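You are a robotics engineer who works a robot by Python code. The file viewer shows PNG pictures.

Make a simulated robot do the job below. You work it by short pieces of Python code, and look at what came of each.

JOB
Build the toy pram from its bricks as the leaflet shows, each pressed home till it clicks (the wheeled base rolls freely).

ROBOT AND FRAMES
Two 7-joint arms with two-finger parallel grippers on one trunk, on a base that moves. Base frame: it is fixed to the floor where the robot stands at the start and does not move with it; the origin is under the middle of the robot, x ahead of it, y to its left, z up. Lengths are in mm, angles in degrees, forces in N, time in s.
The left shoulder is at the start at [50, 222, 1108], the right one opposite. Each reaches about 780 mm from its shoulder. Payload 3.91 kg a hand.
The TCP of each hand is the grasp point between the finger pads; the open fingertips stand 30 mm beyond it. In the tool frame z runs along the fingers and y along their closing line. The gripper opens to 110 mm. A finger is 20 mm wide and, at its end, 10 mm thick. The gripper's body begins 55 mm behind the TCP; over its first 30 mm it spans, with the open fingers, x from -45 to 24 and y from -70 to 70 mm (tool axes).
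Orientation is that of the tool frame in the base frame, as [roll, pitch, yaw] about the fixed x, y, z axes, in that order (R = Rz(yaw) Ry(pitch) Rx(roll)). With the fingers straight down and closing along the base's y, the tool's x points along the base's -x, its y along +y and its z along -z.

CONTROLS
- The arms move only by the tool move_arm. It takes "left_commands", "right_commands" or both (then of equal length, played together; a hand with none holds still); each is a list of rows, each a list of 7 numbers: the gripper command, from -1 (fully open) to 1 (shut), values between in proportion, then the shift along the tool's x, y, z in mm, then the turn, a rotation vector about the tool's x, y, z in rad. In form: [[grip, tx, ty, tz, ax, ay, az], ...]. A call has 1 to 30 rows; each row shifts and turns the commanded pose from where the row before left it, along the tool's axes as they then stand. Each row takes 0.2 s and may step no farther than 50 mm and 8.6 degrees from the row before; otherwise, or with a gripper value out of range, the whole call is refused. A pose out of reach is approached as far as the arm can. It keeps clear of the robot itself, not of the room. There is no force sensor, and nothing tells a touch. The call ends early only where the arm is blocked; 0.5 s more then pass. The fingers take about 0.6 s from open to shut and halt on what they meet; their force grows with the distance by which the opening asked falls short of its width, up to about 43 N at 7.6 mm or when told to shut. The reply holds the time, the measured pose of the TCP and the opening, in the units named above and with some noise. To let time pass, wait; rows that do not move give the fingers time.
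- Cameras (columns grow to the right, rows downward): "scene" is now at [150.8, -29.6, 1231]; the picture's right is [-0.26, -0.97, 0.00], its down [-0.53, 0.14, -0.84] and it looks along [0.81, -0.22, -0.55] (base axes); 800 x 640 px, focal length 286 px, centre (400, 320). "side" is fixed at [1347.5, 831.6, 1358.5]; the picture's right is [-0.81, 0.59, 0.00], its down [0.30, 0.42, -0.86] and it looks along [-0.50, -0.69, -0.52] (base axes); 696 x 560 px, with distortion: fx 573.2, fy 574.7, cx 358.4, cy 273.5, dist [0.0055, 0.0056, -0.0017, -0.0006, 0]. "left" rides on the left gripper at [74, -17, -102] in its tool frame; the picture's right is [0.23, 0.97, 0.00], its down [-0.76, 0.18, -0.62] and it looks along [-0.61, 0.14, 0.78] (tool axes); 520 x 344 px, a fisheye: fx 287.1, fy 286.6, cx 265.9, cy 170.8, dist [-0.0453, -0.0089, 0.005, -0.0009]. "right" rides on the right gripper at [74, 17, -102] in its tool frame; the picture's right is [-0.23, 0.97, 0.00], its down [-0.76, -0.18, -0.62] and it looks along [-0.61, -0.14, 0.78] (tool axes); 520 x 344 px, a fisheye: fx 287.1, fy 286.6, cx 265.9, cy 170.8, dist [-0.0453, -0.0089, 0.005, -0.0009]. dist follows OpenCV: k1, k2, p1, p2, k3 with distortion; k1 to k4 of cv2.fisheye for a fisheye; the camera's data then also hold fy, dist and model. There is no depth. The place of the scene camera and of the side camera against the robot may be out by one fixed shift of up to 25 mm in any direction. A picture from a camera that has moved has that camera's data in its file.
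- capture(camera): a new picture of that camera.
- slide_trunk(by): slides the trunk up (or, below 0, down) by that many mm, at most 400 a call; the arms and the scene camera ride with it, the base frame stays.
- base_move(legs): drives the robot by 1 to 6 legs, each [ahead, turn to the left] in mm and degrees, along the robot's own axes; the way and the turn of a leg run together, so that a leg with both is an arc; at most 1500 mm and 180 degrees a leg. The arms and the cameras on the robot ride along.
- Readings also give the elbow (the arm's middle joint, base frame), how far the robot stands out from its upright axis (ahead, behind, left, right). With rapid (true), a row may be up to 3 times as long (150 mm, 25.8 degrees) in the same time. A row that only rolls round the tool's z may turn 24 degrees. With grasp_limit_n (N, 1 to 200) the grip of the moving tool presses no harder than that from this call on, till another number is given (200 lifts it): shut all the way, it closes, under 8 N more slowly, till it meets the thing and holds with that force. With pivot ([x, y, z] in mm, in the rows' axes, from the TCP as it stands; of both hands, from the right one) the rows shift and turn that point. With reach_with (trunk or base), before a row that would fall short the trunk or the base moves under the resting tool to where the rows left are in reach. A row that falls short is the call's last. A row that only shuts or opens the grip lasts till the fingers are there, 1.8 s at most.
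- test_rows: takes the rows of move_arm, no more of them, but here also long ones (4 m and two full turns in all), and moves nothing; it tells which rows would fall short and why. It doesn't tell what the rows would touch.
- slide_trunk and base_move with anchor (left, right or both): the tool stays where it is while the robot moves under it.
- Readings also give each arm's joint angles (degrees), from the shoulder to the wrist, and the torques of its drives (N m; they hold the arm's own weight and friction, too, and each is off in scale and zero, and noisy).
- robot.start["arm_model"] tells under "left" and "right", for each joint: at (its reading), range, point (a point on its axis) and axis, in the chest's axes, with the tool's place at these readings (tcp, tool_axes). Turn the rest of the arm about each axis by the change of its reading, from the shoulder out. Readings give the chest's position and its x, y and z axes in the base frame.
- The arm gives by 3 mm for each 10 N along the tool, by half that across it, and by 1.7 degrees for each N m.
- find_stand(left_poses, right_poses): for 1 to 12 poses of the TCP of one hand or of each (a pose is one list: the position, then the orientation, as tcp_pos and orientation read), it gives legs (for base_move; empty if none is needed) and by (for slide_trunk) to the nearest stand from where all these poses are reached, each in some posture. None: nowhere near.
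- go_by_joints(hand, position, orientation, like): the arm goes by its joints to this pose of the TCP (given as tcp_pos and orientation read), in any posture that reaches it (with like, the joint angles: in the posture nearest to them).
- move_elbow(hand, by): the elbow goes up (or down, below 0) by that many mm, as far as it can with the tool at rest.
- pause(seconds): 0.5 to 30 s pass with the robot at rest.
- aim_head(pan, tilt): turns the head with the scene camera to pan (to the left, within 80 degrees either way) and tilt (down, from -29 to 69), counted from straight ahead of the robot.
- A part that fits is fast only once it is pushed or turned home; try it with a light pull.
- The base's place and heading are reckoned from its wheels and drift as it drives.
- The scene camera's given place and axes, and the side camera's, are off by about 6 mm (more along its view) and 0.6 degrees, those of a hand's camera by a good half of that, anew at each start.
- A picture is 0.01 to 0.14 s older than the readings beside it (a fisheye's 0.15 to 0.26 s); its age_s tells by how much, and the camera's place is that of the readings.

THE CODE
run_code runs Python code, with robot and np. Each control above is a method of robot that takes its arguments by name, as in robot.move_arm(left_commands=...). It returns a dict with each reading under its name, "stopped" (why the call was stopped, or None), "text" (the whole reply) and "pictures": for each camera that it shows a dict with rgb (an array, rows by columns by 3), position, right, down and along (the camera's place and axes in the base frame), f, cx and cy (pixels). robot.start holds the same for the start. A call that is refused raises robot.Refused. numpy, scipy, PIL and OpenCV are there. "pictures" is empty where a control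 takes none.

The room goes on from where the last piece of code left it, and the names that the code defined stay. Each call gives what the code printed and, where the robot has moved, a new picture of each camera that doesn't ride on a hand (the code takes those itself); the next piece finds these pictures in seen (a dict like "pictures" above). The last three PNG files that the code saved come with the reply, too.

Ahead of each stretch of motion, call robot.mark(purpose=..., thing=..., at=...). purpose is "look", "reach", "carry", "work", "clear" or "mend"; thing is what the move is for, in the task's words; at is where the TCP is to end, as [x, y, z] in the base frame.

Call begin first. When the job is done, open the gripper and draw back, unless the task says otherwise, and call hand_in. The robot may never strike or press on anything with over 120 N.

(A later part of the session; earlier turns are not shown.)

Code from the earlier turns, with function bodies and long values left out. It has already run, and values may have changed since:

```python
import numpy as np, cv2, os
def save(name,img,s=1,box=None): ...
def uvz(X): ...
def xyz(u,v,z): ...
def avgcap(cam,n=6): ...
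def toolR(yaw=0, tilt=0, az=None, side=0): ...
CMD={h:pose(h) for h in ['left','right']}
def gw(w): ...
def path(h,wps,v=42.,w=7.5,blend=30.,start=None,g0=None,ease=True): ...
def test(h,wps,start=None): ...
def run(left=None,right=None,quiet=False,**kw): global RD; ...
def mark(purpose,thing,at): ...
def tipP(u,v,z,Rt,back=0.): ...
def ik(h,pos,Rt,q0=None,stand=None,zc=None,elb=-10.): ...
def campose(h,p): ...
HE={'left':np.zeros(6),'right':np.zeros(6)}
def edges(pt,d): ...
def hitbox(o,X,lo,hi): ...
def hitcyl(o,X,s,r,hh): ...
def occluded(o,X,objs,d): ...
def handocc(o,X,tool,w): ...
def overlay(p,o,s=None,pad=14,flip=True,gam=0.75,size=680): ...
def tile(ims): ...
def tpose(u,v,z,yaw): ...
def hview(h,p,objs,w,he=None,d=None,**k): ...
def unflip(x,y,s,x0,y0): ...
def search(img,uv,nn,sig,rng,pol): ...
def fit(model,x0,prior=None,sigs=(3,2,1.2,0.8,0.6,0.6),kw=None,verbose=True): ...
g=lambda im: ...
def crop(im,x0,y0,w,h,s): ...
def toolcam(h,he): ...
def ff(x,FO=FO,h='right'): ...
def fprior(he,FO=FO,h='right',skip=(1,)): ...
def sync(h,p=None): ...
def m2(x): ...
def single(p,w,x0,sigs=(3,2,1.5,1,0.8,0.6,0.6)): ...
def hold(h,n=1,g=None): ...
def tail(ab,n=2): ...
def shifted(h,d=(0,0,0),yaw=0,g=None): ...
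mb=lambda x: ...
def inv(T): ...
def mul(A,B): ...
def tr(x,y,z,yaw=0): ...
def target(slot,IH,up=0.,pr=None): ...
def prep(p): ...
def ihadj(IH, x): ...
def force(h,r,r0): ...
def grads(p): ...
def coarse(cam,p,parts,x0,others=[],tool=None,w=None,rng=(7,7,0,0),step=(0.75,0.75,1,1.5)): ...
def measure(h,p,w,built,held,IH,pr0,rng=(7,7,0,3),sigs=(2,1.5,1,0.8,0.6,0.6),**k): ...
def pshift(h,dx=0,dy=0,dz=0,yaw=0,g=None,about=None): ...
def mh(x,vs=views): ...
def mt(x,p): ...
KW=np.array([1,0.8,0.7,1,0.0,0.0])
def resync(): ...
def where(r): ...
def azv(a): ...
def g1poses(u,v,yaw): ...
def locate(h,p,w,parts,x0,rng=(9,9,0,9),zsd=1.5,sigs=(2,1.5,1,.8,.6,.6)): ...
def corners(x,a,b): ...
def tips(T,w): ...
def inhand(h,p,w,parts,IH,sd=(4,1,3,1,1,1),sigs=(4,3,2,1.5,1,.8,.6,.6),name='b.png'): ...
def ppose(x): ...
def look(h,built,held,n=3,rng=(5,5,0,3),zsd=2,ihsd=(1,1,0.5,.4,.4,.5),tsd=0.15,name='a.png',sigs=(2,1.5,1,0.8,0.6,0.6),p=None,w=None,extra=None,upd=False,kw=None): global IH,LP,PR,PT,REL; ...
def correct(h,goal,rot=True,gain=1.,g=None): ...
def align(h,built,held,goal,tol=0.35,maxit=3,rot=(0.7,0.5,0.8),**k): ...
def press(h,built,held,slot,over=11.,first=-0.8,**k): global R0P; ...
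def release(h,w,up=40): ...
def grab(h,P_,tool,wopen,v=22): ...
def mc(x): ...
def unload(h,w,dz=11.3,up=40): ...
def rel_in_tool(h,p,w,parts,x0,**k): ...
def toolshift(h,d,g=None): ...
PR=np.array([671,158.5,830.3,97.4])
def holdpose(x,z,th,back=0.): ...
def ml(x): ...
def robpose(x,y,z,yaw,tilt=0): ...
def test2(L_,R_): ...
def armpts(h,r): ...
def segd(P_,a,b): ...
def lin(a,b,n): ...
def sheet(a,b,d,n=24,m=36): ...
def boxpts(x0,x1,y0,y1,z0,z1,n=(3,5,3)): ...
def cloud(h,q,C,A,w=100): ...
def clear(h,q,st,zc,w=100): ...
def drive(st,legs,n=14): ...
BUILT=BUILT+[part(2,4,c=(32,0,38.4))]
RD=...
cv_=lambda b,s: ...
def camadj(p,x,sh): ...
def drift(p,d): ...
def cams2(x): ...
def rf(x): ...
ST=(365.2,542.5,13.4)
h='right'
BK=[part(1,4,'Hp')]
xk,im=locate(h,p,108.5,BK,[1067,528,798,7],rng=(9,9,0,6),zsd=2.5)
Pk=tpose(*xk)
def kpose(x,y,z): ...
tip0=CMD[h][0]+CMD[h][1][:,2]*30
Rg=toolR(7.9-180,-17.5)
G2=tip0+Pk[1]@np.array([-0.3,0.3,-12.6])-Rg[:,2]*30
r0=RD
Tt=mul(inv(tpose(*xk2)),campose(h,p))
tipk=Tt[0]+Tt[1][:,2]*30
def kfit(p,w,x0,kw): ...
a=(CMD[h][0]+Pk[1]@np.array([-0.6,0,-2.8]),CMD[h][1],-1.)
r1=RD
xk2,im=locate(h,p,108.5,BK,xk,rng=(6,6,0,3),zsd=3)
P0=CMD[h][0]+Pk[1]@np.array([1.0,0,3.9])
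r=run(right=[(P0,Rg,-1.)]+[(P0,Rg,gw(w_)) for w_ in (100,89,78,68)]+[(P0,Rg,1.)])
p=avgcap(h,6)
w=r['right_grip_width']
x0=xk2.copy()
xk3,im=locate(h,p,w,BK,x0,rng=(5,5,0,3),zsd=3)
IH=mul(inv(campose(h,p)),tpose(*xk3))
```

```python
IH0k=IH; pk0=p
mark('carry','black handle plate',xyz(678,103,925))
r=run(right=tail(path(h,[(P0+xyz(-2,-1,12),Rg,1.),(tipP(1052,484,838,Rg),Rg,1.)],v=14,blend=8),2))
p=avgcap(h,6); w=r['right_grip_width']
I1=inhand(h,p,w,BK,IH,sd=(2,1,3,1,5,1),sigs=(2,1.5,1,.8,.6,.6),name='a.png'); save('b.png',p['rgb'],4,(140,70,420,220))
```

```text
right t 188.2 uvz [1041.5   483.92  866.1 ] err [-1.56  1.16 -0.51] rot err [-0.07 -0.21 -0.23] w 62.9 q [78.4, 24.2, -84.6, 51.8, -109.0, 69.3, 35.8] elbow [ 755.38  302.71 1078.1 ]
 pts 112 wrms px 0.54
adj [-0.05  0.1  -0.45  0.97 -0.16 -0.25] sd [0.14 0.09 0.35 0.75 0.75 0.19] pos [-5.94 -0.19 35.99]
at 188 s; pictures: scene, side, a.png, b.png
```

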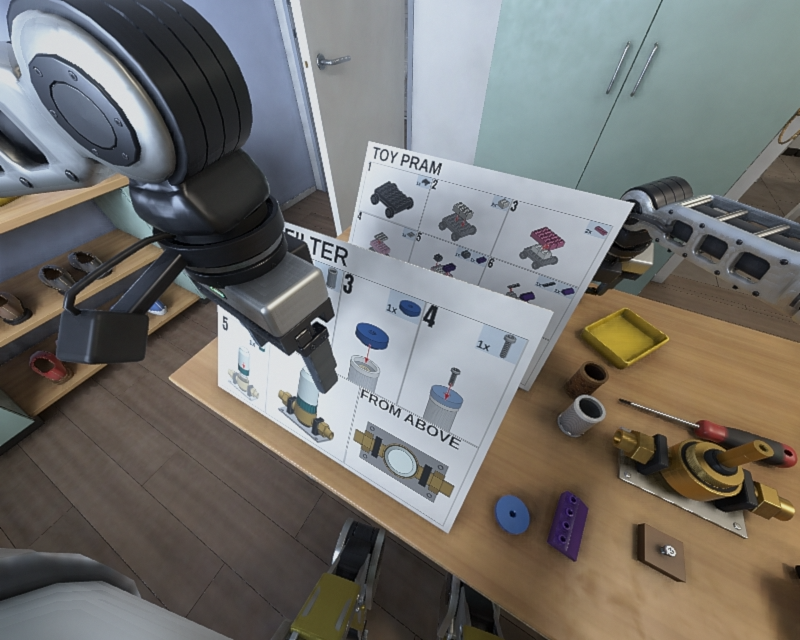

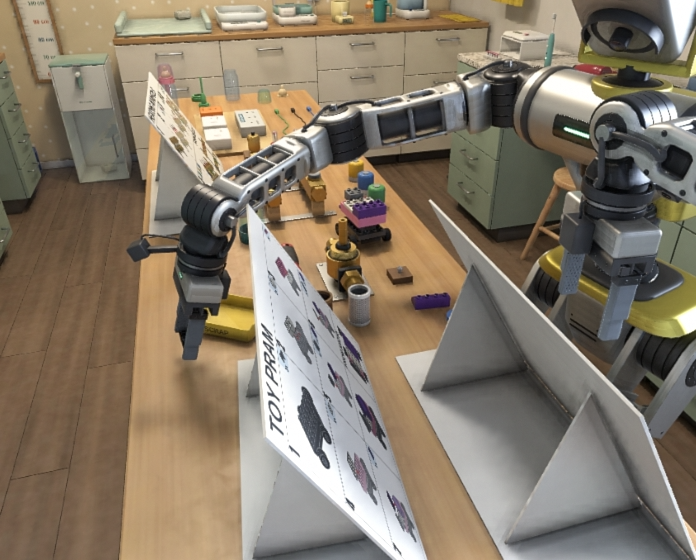

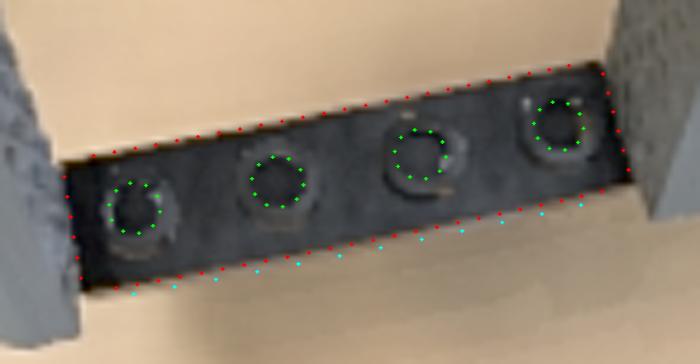

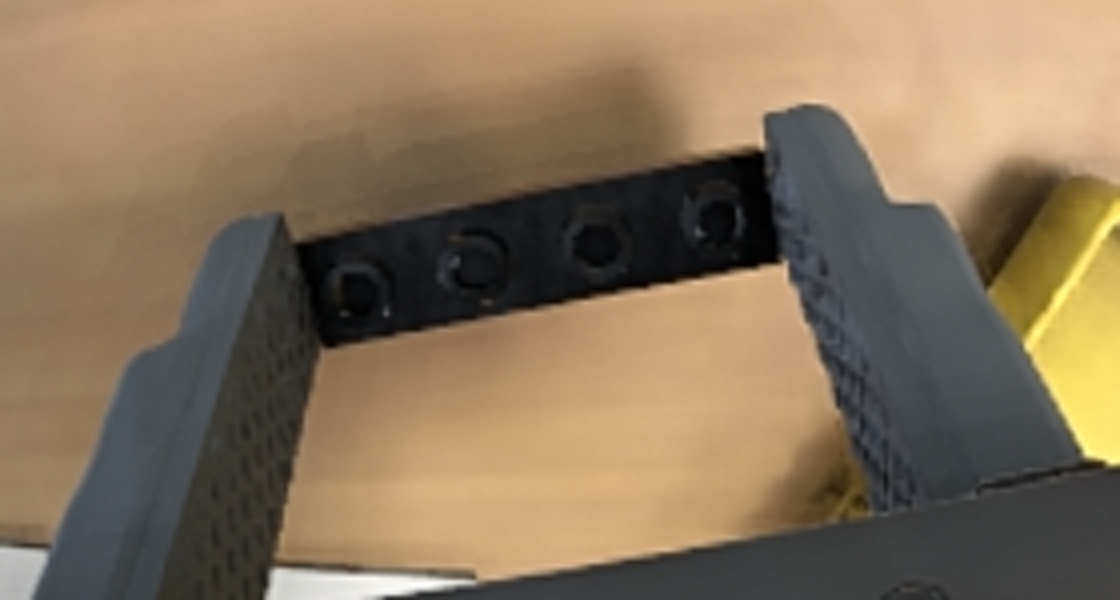

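```python
IH=IH0k
stn=(*uvz([*RD['robot x, y, heading'][:2],0])[:2],RD['robot x, y, heading'][2]+19.5)
legs=[[-403,76.6],[-40,0],[0,-78.3],[190,0]]
tr_=drive(stn,legs); print(np.round(stn),np.round(tr_[-1]))
Pc,Rc=robpose(320,-200,1030,-100,-17.5)
Rm=toolR(-165,-17.5)
wps=[(tipP(1015,425,900,Rg),Rg,1.),(tipP(890,385,975,Rm),Rm,1.),(Pc,Rc,1.)]
q=RD['right_joint angles']; cl=[]
for a in path(h,wps,v=38):
    q,e,bad,pts=ik(h,a[0],a[1],q0=q,stand=ST,zc=1135); cl.append(clear(h,q,ST,1135,64))
print(cl,q.round())
for hh,q_,w_ in (('left',RD['left_joint angles'],84),('right',q,64)):
    cl=[clear(hh,q_,s_,1135,w_) for s_ in tr_]; i=int(np.argmin([c[0] for c in cl])); print(hh,cl[i],np.round(tr_[i]))
test(h,wps)
```

```text
[366. 541.  13.] [320. 247.  12.]
[(22, 'pramleaf', 'fore'), (32, 'pramleaf', 'fore'), (26, 'pramleaf', 'body'), (32, 'pramleaf', 'body'), (37, 'pramleaf', 'body'), (45, 'pramleaf', 'body'), (67, 'pramleaf', 'body'), (81, 'pramleaf', 'finger'), (83, 'pramleaf', 'finger'), (89, 'pramleaf', 'finger'), (99, 'pramleaf', 'finger'), (111, 'pramleaf', 'finger'), (118, 'pramleaf', 'cam'), (117, 'stem', 'finger'), (117, 'stem', 'finger'), (120, 'stem', 'finger'), (120, 'waterleaf', 'cam'), (113, 'waterleaf', 'cam'), (111, 'waterleaf', 'cam')] [104.  71. -87. 132. -71.  82. -17.]
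left (94, 'waterleaf', 'finger') [320. 247.  12.]
right (14, 'waterleaf', 'finger') [261. 494.  35.]
every row is in reach
at 188 s; pictures: scene, side
```

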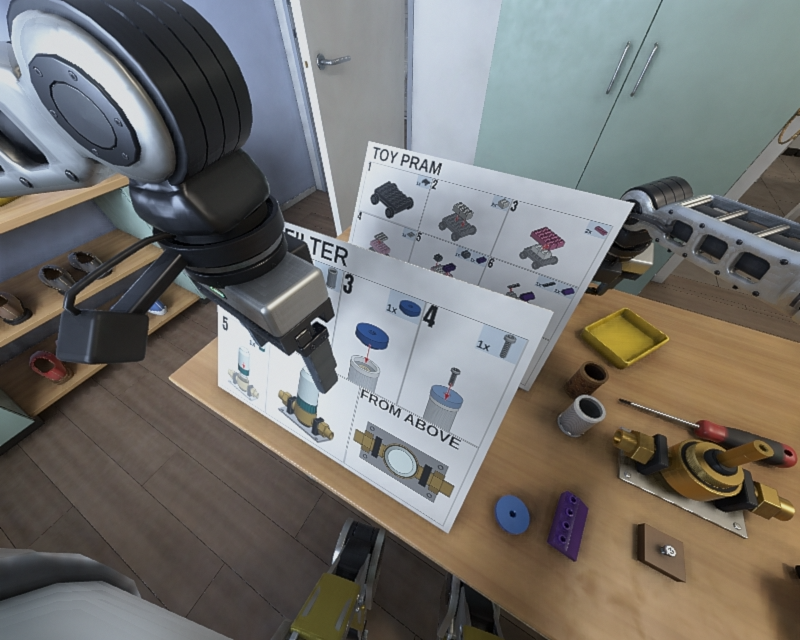

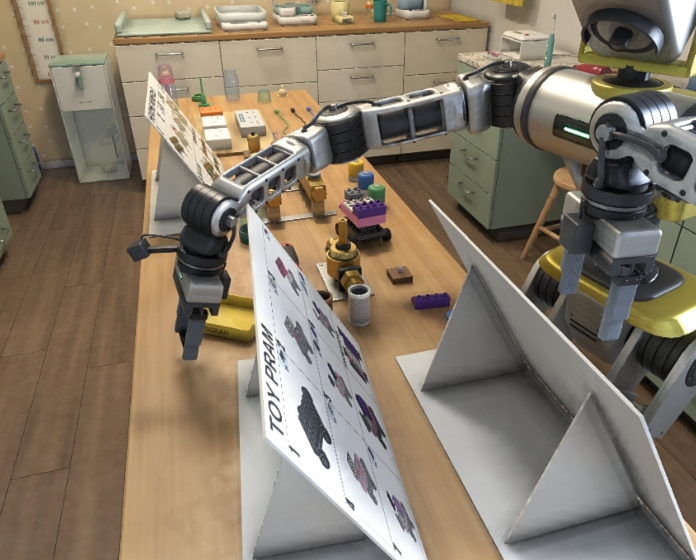

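```python
Pc,Rc=robpose(290,-215,1040,-100,-17.5)
wps[-1]=(Pc,Rc,1.)
q,e,bad,pts=ik(h,Pc,Rc,q0=q,stand=ST,zc=1135); cl=[clear(h,q,s_,1135,64) for s_ in tr_]; print(q.round(),min(cl))
if min(cl)[0]>30:
    r=run(right=path(h,wps,v=38))
    cl=[clear(h,r['right_joint angles'],s_,r['chest position'][2],64) for s_ in tr_]; print(min(cl))
    if min(cl)[0]>25 and not r['stopped'] and 62<r['right_grip_width']<64:
        RD=r=robot.base_move(legs=legs); resync(); where(r); print(r.get('cut short'),r['right_grip_width'])
        p=avgcap(h,4); save('a.png',p['rgb'],2)
```

```text
[114.  77. -94. 137. -66.  83. -19.] (44, 'waterleaf', 'finger')
right t 192.5 uvz [ 697.26  402.43 1040.1 ] err [ 0.43 -0.06  0.1 ] rot err [ 0.09  0.1  -0.07] w 62.9 q [90.8, 77.1, -68.9, 137.3, -68.1, 87.7, -16.8] elbow [ 612.38   80.11 1144.9 ]
(44, 'waterleaf', 'finger')
stand [324.26 251.15] heading 12.4 chest [ 322.26  248.42 1133.1 ] L [ 545.7   471.82 1023.6 ] R [ 650.55  101.16 1038.7 ] stopped None t 201.5
leg 1 62.9
at 201 s; pictures: scene, side, a.png
```

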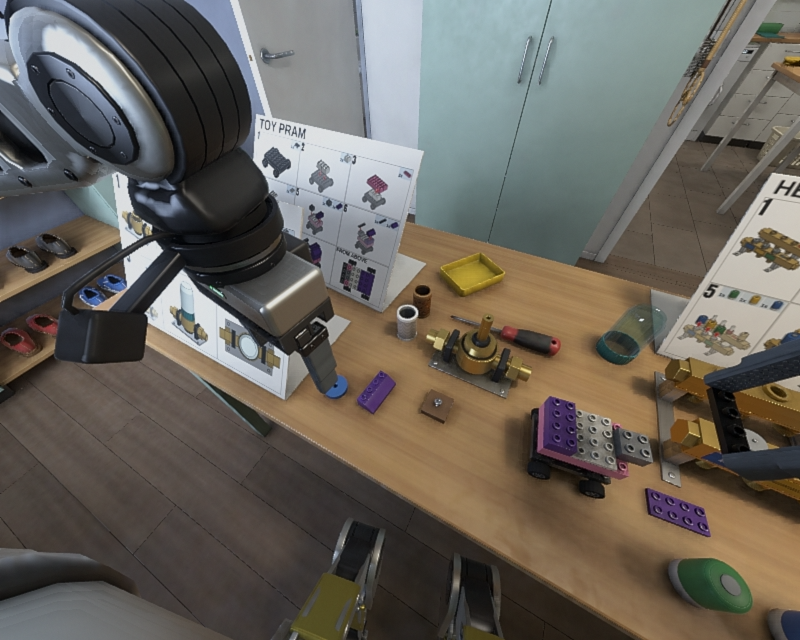

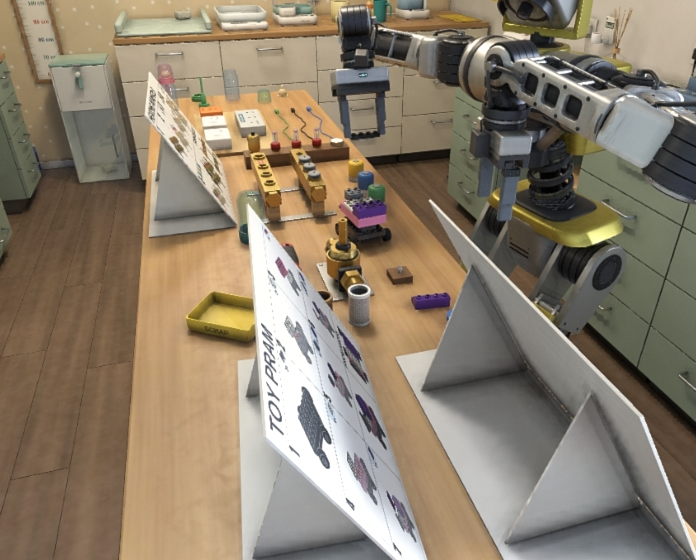

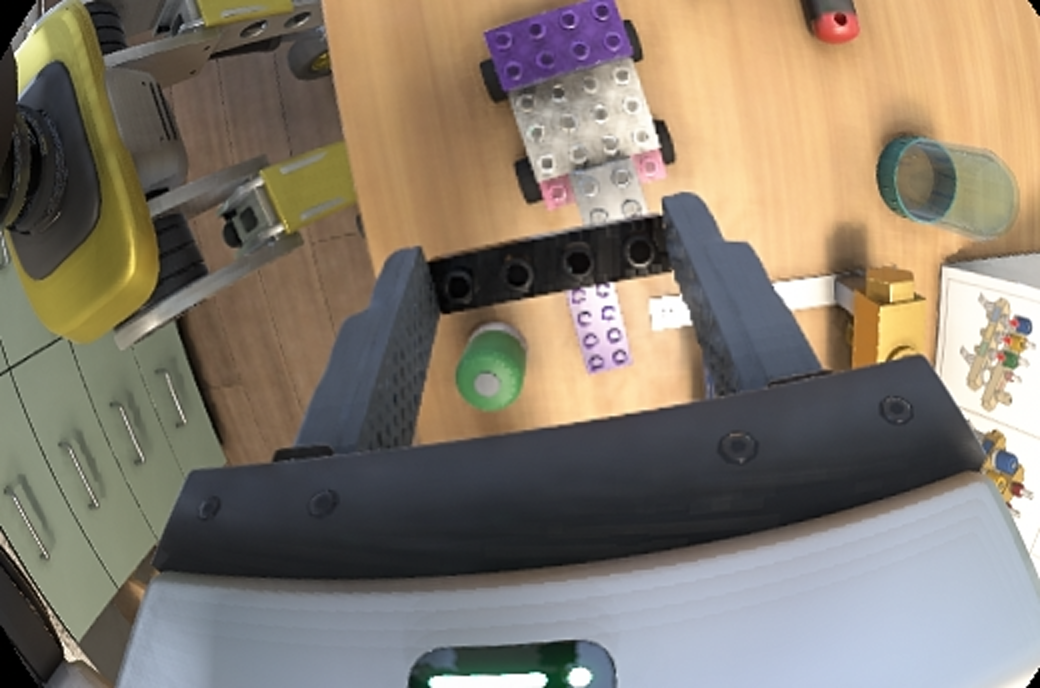

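```python
p=avgcap(h,6); PRold=PR.copy()
look(h,BUILT,BK,p=p,rng=(14,14,0,3),zsd=1.5,ihsd=(.3,.3,.3,.3,.5,.3),tsd=0.15)
print(PRold,PR)
for b in BUILT: print(b)
```

```text
pts 591 wrms px 0.45
 score 0.79 pram [668.51 154.18 827.9   97.46  -0.6    0.06] sd [0.22 0.14 0.23 0.06]
 hand adj [ 0.12 -0.01  0.65  0.33 -0.21 -0.2 ] sd [0.09 0.07 0.27] ih [-5.45 -0.08 34.99] 
 REL [-46.08  22.56 174.31   0.87  -0.21  -5.66]
[670.94 159.   830.7   98.12] [668.51 154.18 827.9   97.46]
{'nx': 6, 'ny': 4, 'h': 10.0, 'c': (0, 0, -10), 'kind': 'box', 'use': True, 'only_top': True}
{'nx': 4, 'ny': 2, 'h': 'H', 'c': (0, 0, 0), 'kind': 'box', 'use': True, 'only_top': False}
{'nx': 6, 'ny': 4, 'h': 'H', 'c': (0, 0, 19.2), 'kind': 'box', 'use': True, 'only_top': False}
{'nx': 3, 'ny': 4, 'h': 'Hp', 'c': (-8, 0, 38.4), 'kind': 'box', 'use': True, 'only_top': False}
{'nx': 2, 'ny': 2, 'h': 'H', 'c': (-48, 0, 38.4), 'kind': 'box', 'use': True, 'only_top': False}
{'nx': 2, 'ny': 4, 'h': 'H', 'c': (32, 0, 38.4), 'kind': 'box', 'use': True, 'only_top': False}
at 201 s; pictures: a.png
```

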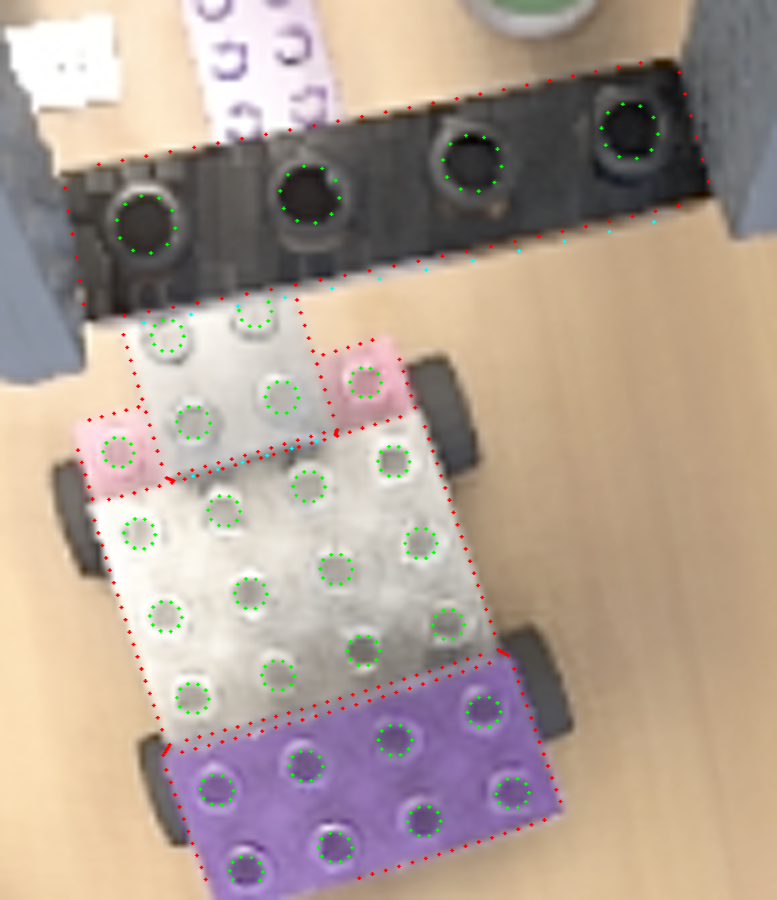

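```python
PR[2]=830.3; slot=(-56,0,57.6)
IH=(np.array([-5.6,-0.09,35.3]),IH0k[1])
H0=holdpose(32,38,45,55); H1=holdpose(32,38,45)
Lw=[(xyz(600,370,1000),toolR(-45,22),gw(85)),(H0[0],H0[1],gw(85)),(H1[0],H1[1],gw(85))]
La=path('left',Lw,v=34,blend=22)
T1=target(slot,IH,up=16); Ra=path('right',[(T1[0]+[0,0,40],T1[1],1.),(T1[0],T1[1],1.)],v=20)
print(len(La),len(Ra),uvz(T1[0]),uvz(H1[0]))
stn=(*uvz(RD['chest position'])[:2],RD['robot x, y, heading'][2]+19.5)
q=RD['left_joint angles']; cl=[]
for a in La:
    q,e,bad,pts=ik('left',a[0],a[1],q0=q,stand=stn,zc=1134); cl.append(clear('left',q,stn,1134,85))
print(min(cl),q.round(),pts[3])
if test2(La,Ra) and min(cl)[0]>15:
    mark('reach','toy pram',H1[0])
    r=run(left=tail(La,2),right=Ra)
    pl=avgcap('left',4); save('b.png',pl['rgb'],2)
    look(h,BUILT,BK,n=6,rng=(6,6,0,3),ihsd=(.3,.3,.5,.3,.5,.3),tsd=0.3)
```

```text
15 7 [676.54  93.27 939.23] [661.6  206.94 889.51]
(21, 'waterleaf', 'elbow') [ 77.  20. -99. 111.  77. -37.  -3.] [ 577.84  617.49 1068.93]
15 every row is in reach
left t 204.9 uvz [664.53 206.68 890.  ] err [ 2.93 -0.27  0.49] rot err [-0.25 -0.39 -0.11] w 84.5 q [64.4, 20.6, -85.5, 110.8, 71.4, -49.0, -8.3] elbow [ 562.41  612.78 1011.8 ]
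right t 204.9 uvz [676.73  93.14 938.7 ] err [ 0.19 -0.13 -0.53] rot err [-0.05 -0.15 -0.17] w 62.9 q [75.4, 78.6, -77.8, 134.1, -84.5, 75.0, -31.0] elbow [ 556.52 -224.08 1119.3 ]
 pts 468 wrms px 0.42
 score 0.94 pram [668.17 154.15 830.    97.61  -0.17   0.11] sd [0.15 0.17 0.14 0.06]
 hand adj [ 0.18 -0.05  0.5   0.22 -0.68 -0.05] sd [0.11 0.07 0.3 ] ih [-5.27 -0.04 34.87] 
 REL [-56.03  -0.27  74.06   0.29  -0.89  -0.37]
at 205 s; pictures: scene, side, b.png, a.png
```

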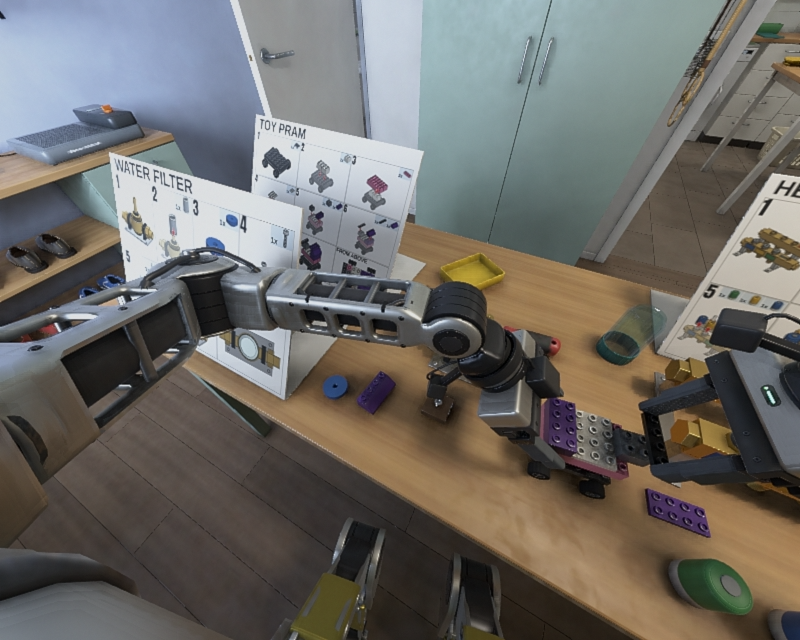

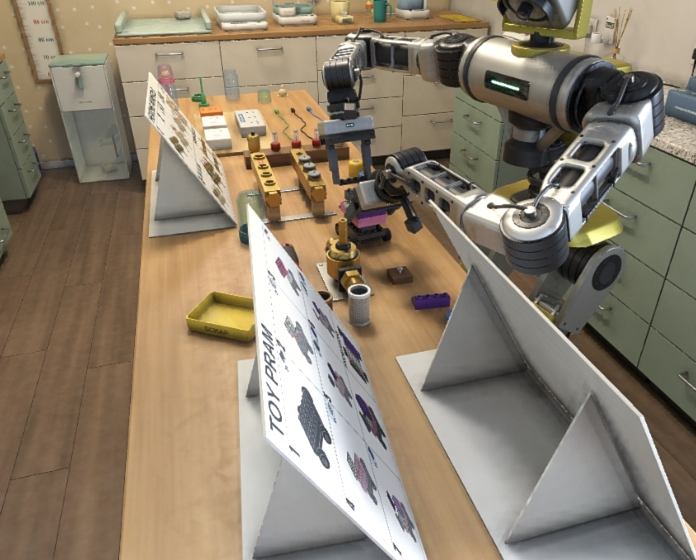

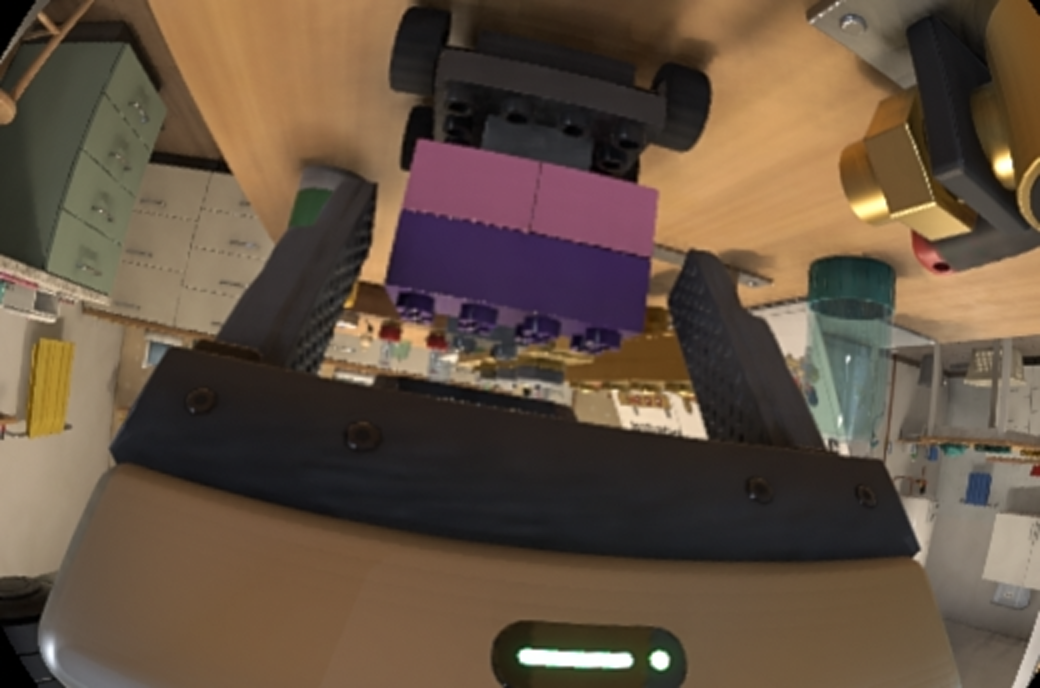

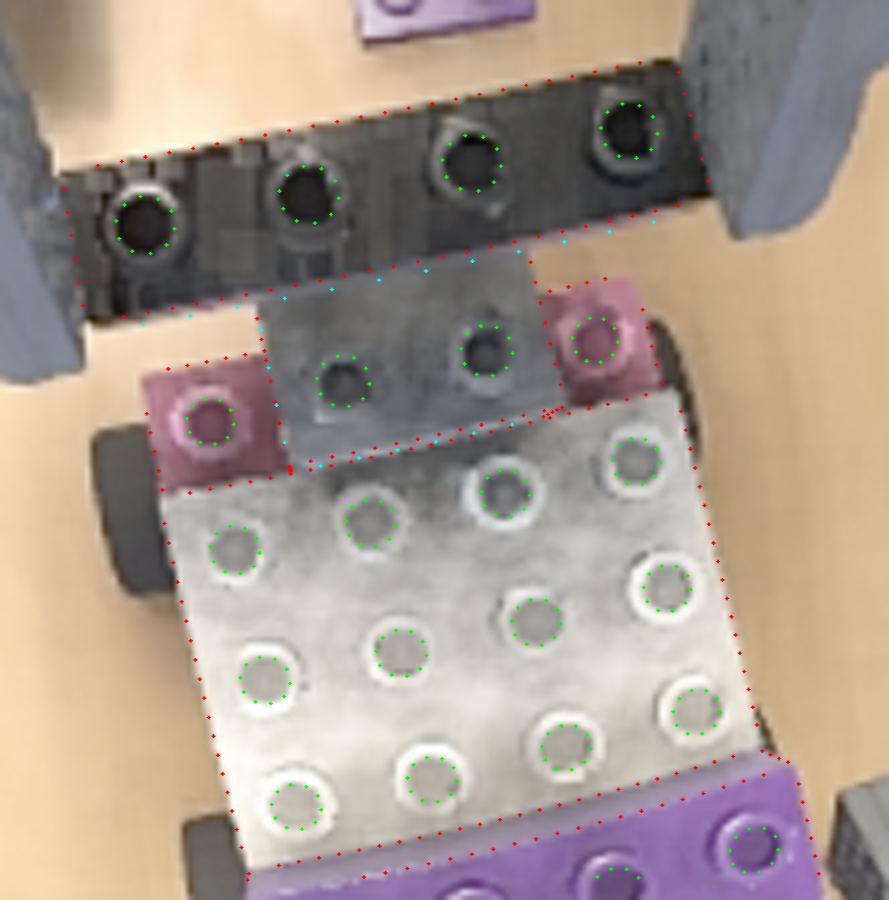

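```python
xl,sd,o=fit(lambda x:[hview('left',pl,[(BUILT,tpose(*x))],84.5)],PR,sigs=(4,3,2,1.5,1,.8,.6),prior=lambda x:(x-PR)/[6,6,3,1.5]); print(xl,sd)
save('a.png',overlay(pl,o[0],size=600,gam=0.6))
Tl=mul(inv(tpose(*xl)),campose('left',pl)); print('left tip in pram',Tl[0]+Tl[1][:,2]*30,Tl[1],HE['left'])
Tl2=mul(inv(tpose(*PR)),campose('left',pl)); print('by arms',Tl2[0]+Tl2[1][:,2]*30)
```

```text
pts 405 wrms px 0.83
[667.07 154.33 830.36  97.54] [0.06 0.24 0.07 0.09]
left tip in pram [31.71 -2.9  40.15] [[ 0.7   0.   -0.71]
 [-0.   -1.   -0.  ]
 [-0.71  0.   -0.7 ]] [-2.43  1.16 -1.57  0.04 -0.21  0.36]
by arms [32.04 -1.88 40.51]
at 205 s; pictures: a.png
```

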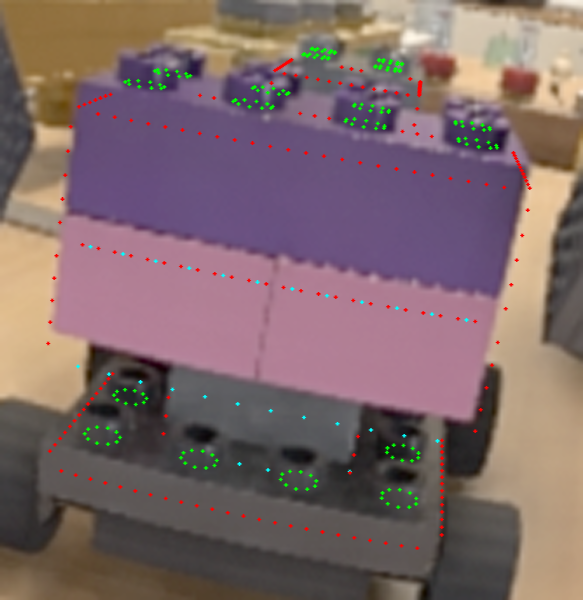

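```python
mark('work','toy pram',CMD['left'][0])
a=pshift('left',0,2.5,0,g=gw(72))
r=run(left=[a,a,(a[0],a[1],1.)],grasp_limit_n=22)
a=pshift('left',0,0,-2); r=run(left=[a,a])
mark('work','black handle plate',CMD[h][0]+[0,0,-17])
look(h,BUILT,BK,n=5,rng=(5,5,0,3),ihsd=(.3,.3,.5,.3,.5,.3),tsd=0.5)
```

```text
left t 206.1 uvz [661.63 207.67 888.7 ] err [ 2.51  1.05 -0.81] rot err [-0.24 -0.46 -0.14] w 63.3 q [64.2, 20.8, -85.6, 111.3, 70.9, -49.0, -7.9] elbow [ 560.45  617.71 1010.9 ]
left t 206.8 uvz [660.12 208.62 889.5 ] err [1.   2.01 1.99] rot err [-0.34 -0.47 -0.04] w 63.2 q [64.1, 20.9, -85.6, 111.4, 71.0, -48.9, -8.1] elbow [ 556.42  615.01 1010.3 ]
 pts 465 wrms px 0.40
 score 0.93 pram [668.15 154.45 830.22  97.37  -0.13   0.19] sd [0.14 0.17 0.14 0.05]
 hand adj [ 0.19 -0.05  0.4   0.2  -0.94 -0.05] sd [0.11 0.07 0.28] ih [-5.3  -0.04 34.98] 
 REL [-56.48  -0.3   73.66   0.22  -1.23  -0.15]
at 207 s; pictures: scene, side, a.png
```

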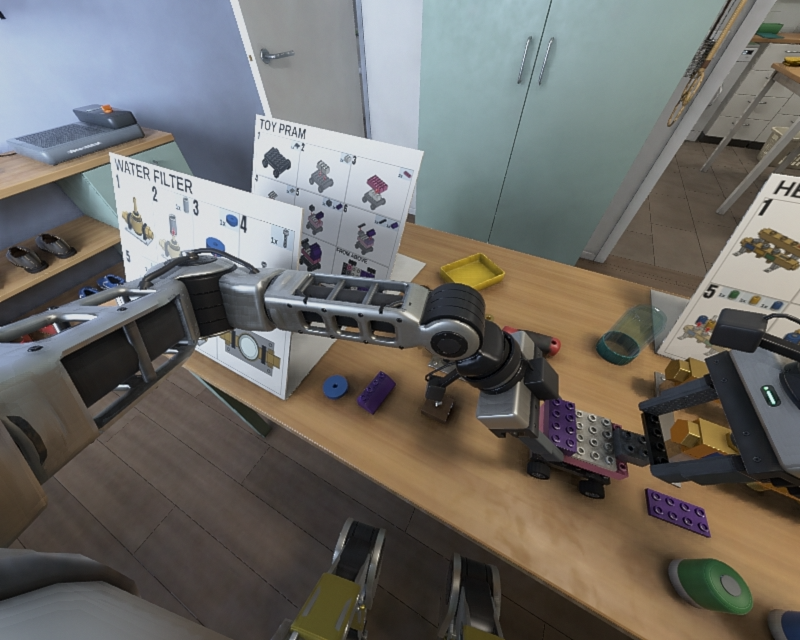

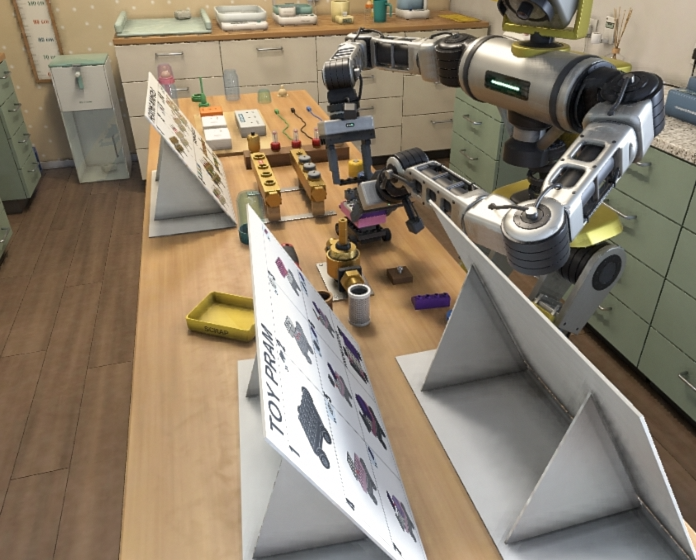

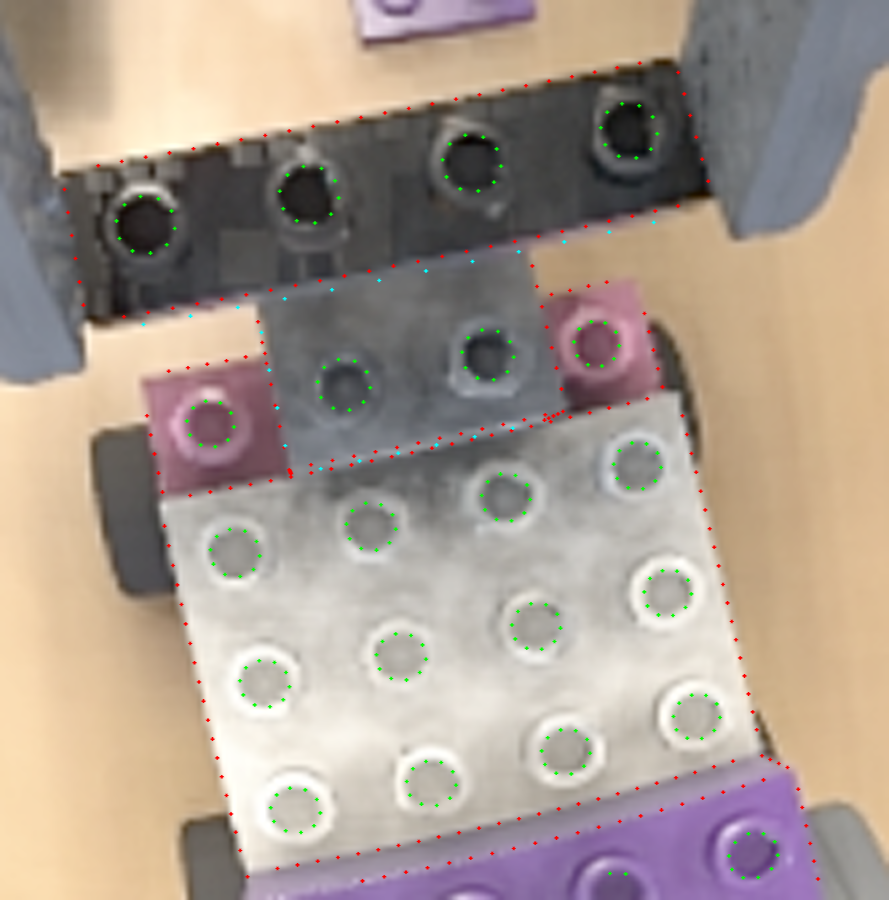

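```python
KS=dict(ihsd=(.4,.3,.7,.3,.3,.3),tsd=0.4)
a=correct(h,(-56.1,0,63.3),rot=(0,0,0.7))
r=run(right=tail(path(h,[a],v=6),3)); look(h,BUILT,BK,n=6,upd=True,**KS)
```

```text
right t 208.5 uvz [679.02  92.36 929.7 ] err [ 2.81 -1.25  0.84] rot err [-0.05 -0.15 -0.28] w 62.9 q [74.1, 78.6, -78.6, 133.8, -86.1, 73.7, -31.5] elbow [ 554.45 -224.82 1119.4 ]
 pts 449 wrms px 0.41
 score 0.92 pram [667.44 153.38 830.42  97.31  -0.12  -0.01] sd [0.14 0.15 0.13 0.06]
 hand adj [ 0.17 -0.05  0.44  0.22 -0.74 -0.07] sd [0.1  0.07 0.28] ih [-5.3  -0.04 34.93] 
 REL [-57.08  -1.03  64.59   0.29  -0.71  -0.17]
at 209 s; pictures: scene, side, a.png
```

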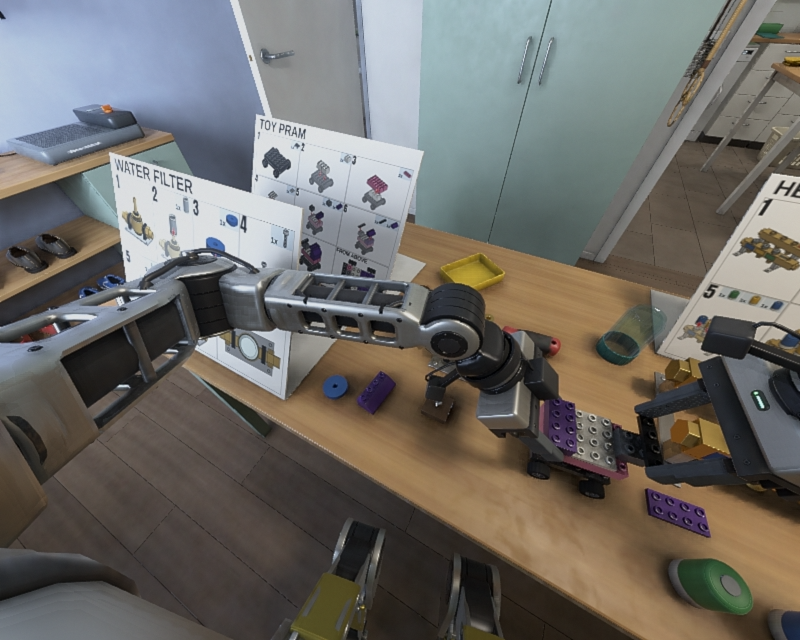

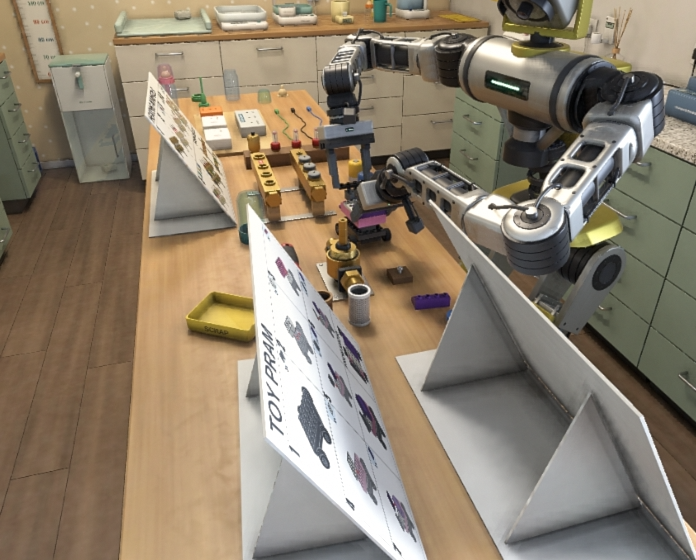

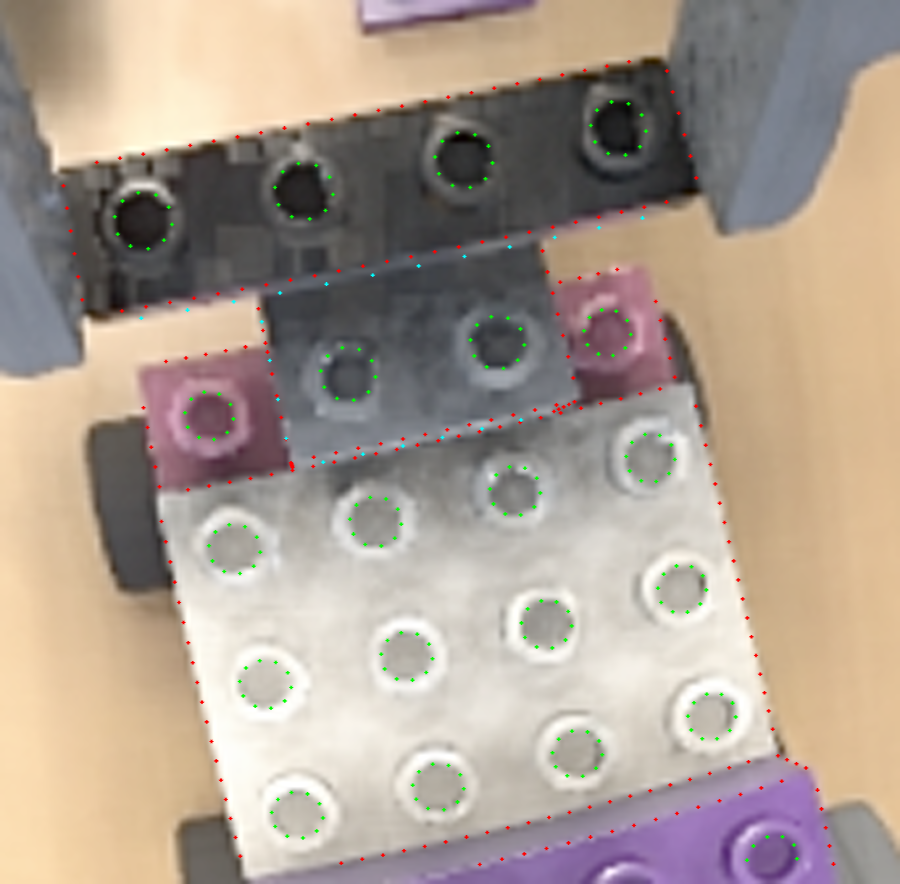

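```python
IH=(IH[0],IH0k[1]); KS=dict(ihsd=(.4,.3,.7,.2,.15,.3),tsd=0.4)
a=pshift(h,0.85,0.85,-1.8)
r=run(right=[a]*4); look(h,BUILT,BK,n=6,**KS)
```

```text
right t 209.4 uvz [677.01  93.24 927.6 ] err [ 1.76 -1.11  0.54] rot err [-0.05 -0.15 -0.28] w 62.9 q [73.8, 78.4, -78.8, 133.9, -86.6, 73.3, -31.3] elbow [ 554.04 -223.05 1116.3 ]
 pts 448 wrms px 0.39
 score 0.93 pram [669.   154.59 831.43  97.37  -0.33   0.05] sd [0.15 0.16 0.13 0.05]
 hand adj [-0.07 -0.01  0.03  0.09 -0.16 -0.04] sd [0.07 0.06 0.26] ih [-5.36 -0.03 34.88] 
 REL [-56.06  -0.55  62.15   0.27  -0.3   -0.09]
at 209 s; pictures: scene, side, a.png
```

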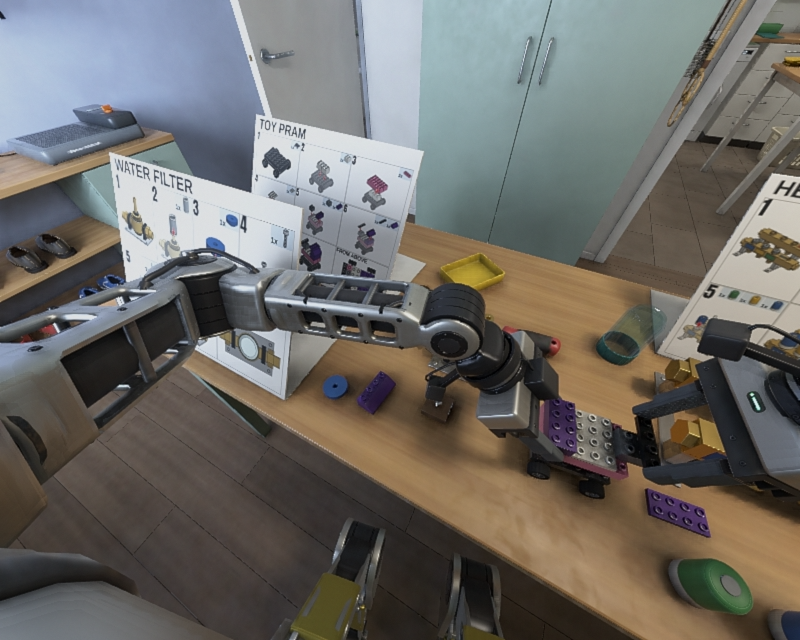

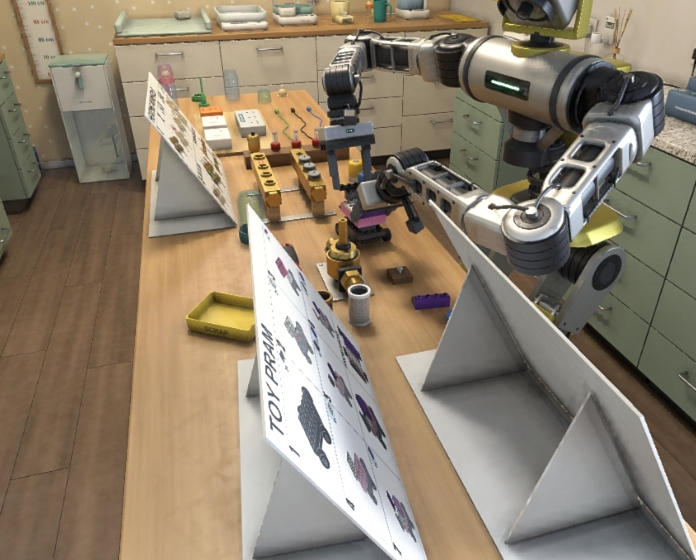

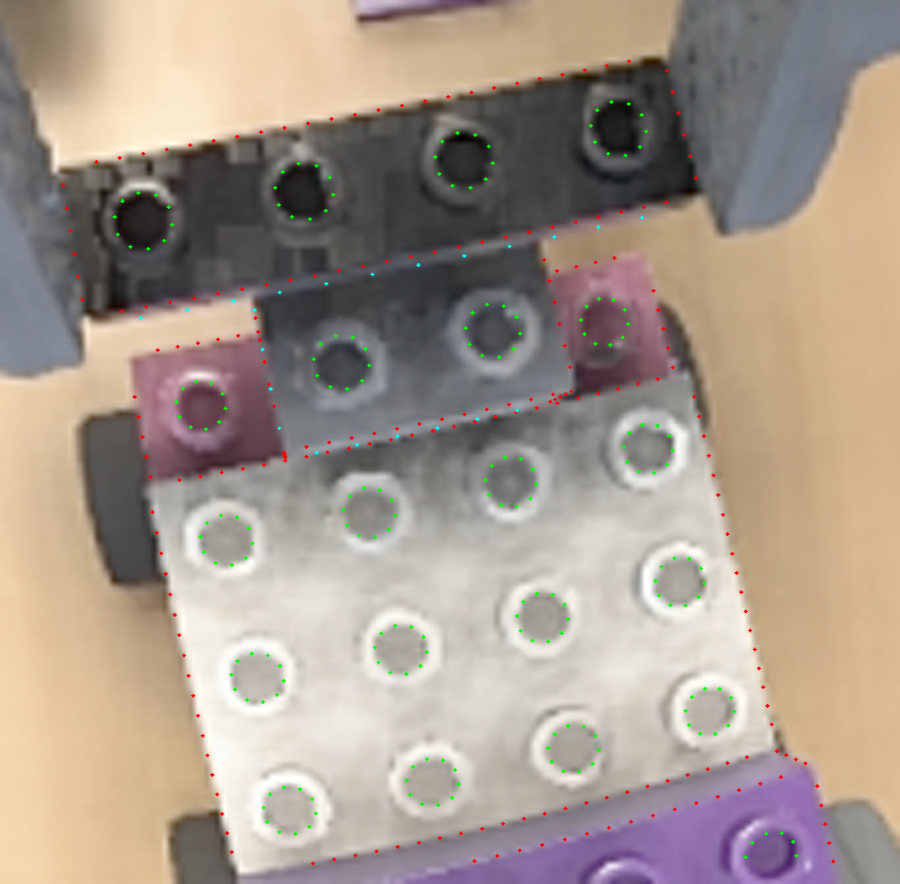

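```python
R0P=r0=RD
m_=pshift(h,0.05,0.65,-0.8); a=pshift(h,0.1,0.65,-5.2)
r=run(right=[m_,m_,pshift(h,0.1,0.65,-3),a,a,a,a]); print('F',force(h,r,r0)[0],'FL',force('left',r,r0)[0]); look(h,BUILT,BK,n=6,ihsd=(.6,.3,1,.5,2,.3),tsd=0.6)
```

```text
right t 210.9 uvz [676.73  92.82 923.2 ] err [ 2.14 -1.54  1.34] rot err [ 0.06 -0.24 -0.31] w 62.9 q [73.2, 78.5, -79.1, 133.9, -87.3, 72.7, -31.4] elbow [ 551.99 -223.57 1115.  ]
F [-0.02  1.31 -4.66] FL [-0.41 -0.38  0.23]
 pts 435 wrms px 0.39
 score 0.91 pram [667.73 155.78 830.51  97.42   0.04  -0.7 ] sd [0.13 0.16 0.13 0.05]
 hand adj [ 0.1   0.01  0.18  0.42 -1.28 -0.12] sd [0.1  0.08 0.31] ih [-5.15 -0.06 34.79] 
 REL [-56.2    0.09  59.24   0.21  -0.7   -0.21]
at 211 s; pictures: scene, side, a.png
```

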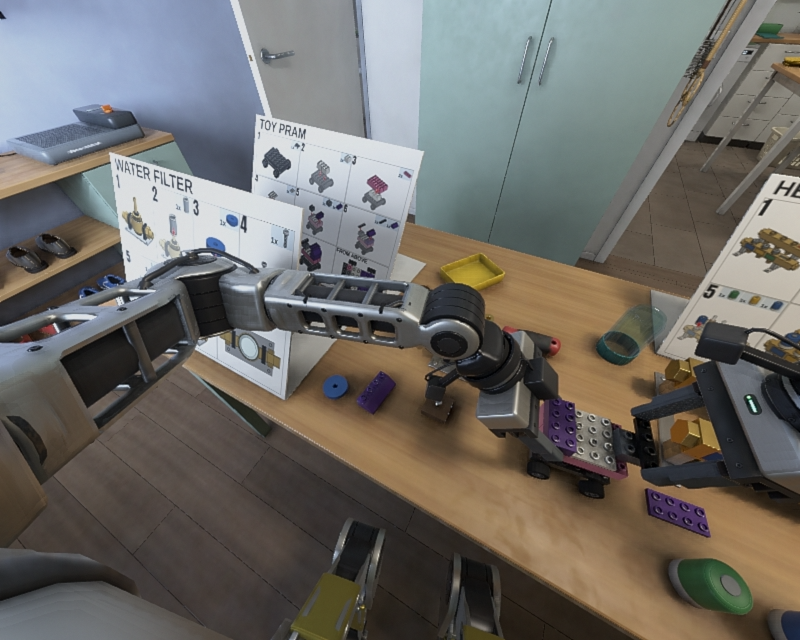

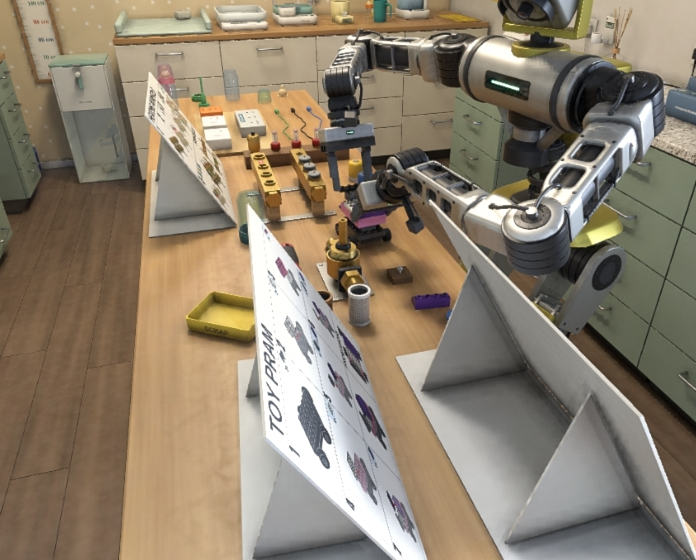

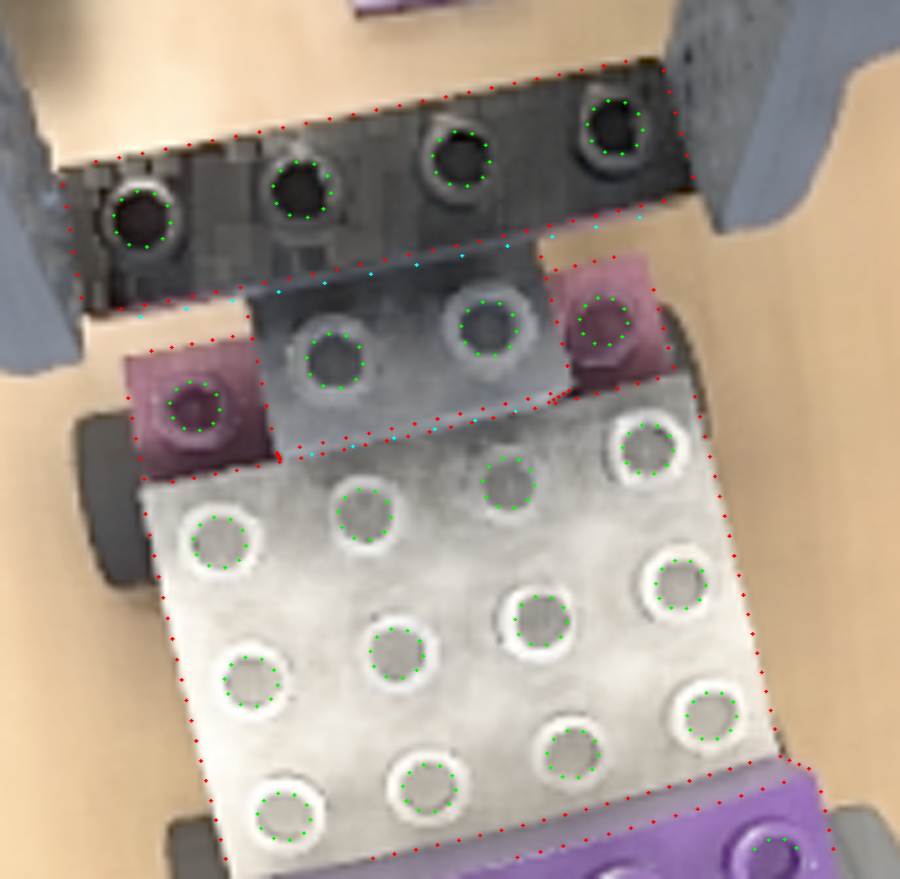

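```python
r=run(right=[pshift(h,0.05,0,-d) for d in (1.5,3,4.5,4.5,4.5,4.5)]); print('F',force(h,r,r0)[0],'FL',force('left',r,r0)[0]); look(h,BUILT,BK,n=6,ihsd=(.6,.3,1,.5,2,.3),tsd=0.6)
```

```text
right t 212.2 uvz [676.58  94.15 921.2 ] err [ 1.99 -0.26  3.84] rot err [ 0.18 -0.41 -0.37] w 62.9 q [72.7, 78.5, -79.3, 134.0, -87.9, 72.2, -31.3] elbow [ 551.99 -223.57 1115.  ]
F [-1.9   2.49 -8.53] FL [ 0.79 -2.24 -0.33]
 pts 426 wrms px 0.38
 score 0.93 pram [667.67 155.03 830.57  97.27  -0.1   -0.91] sd [0.14 0.16 0.13 0.05]
 hand adj [ 0.09 -0.    0.06  0.39 -1.39 -0.15] sd [0.12 0.08 0.3 ] ih [-5.2  -0.04 34.9 ] 
 REL [-56.1    0.02  56.82   0.11  -0.58  -0.16]
at 212 s; pictures: scene, side, a.png
```

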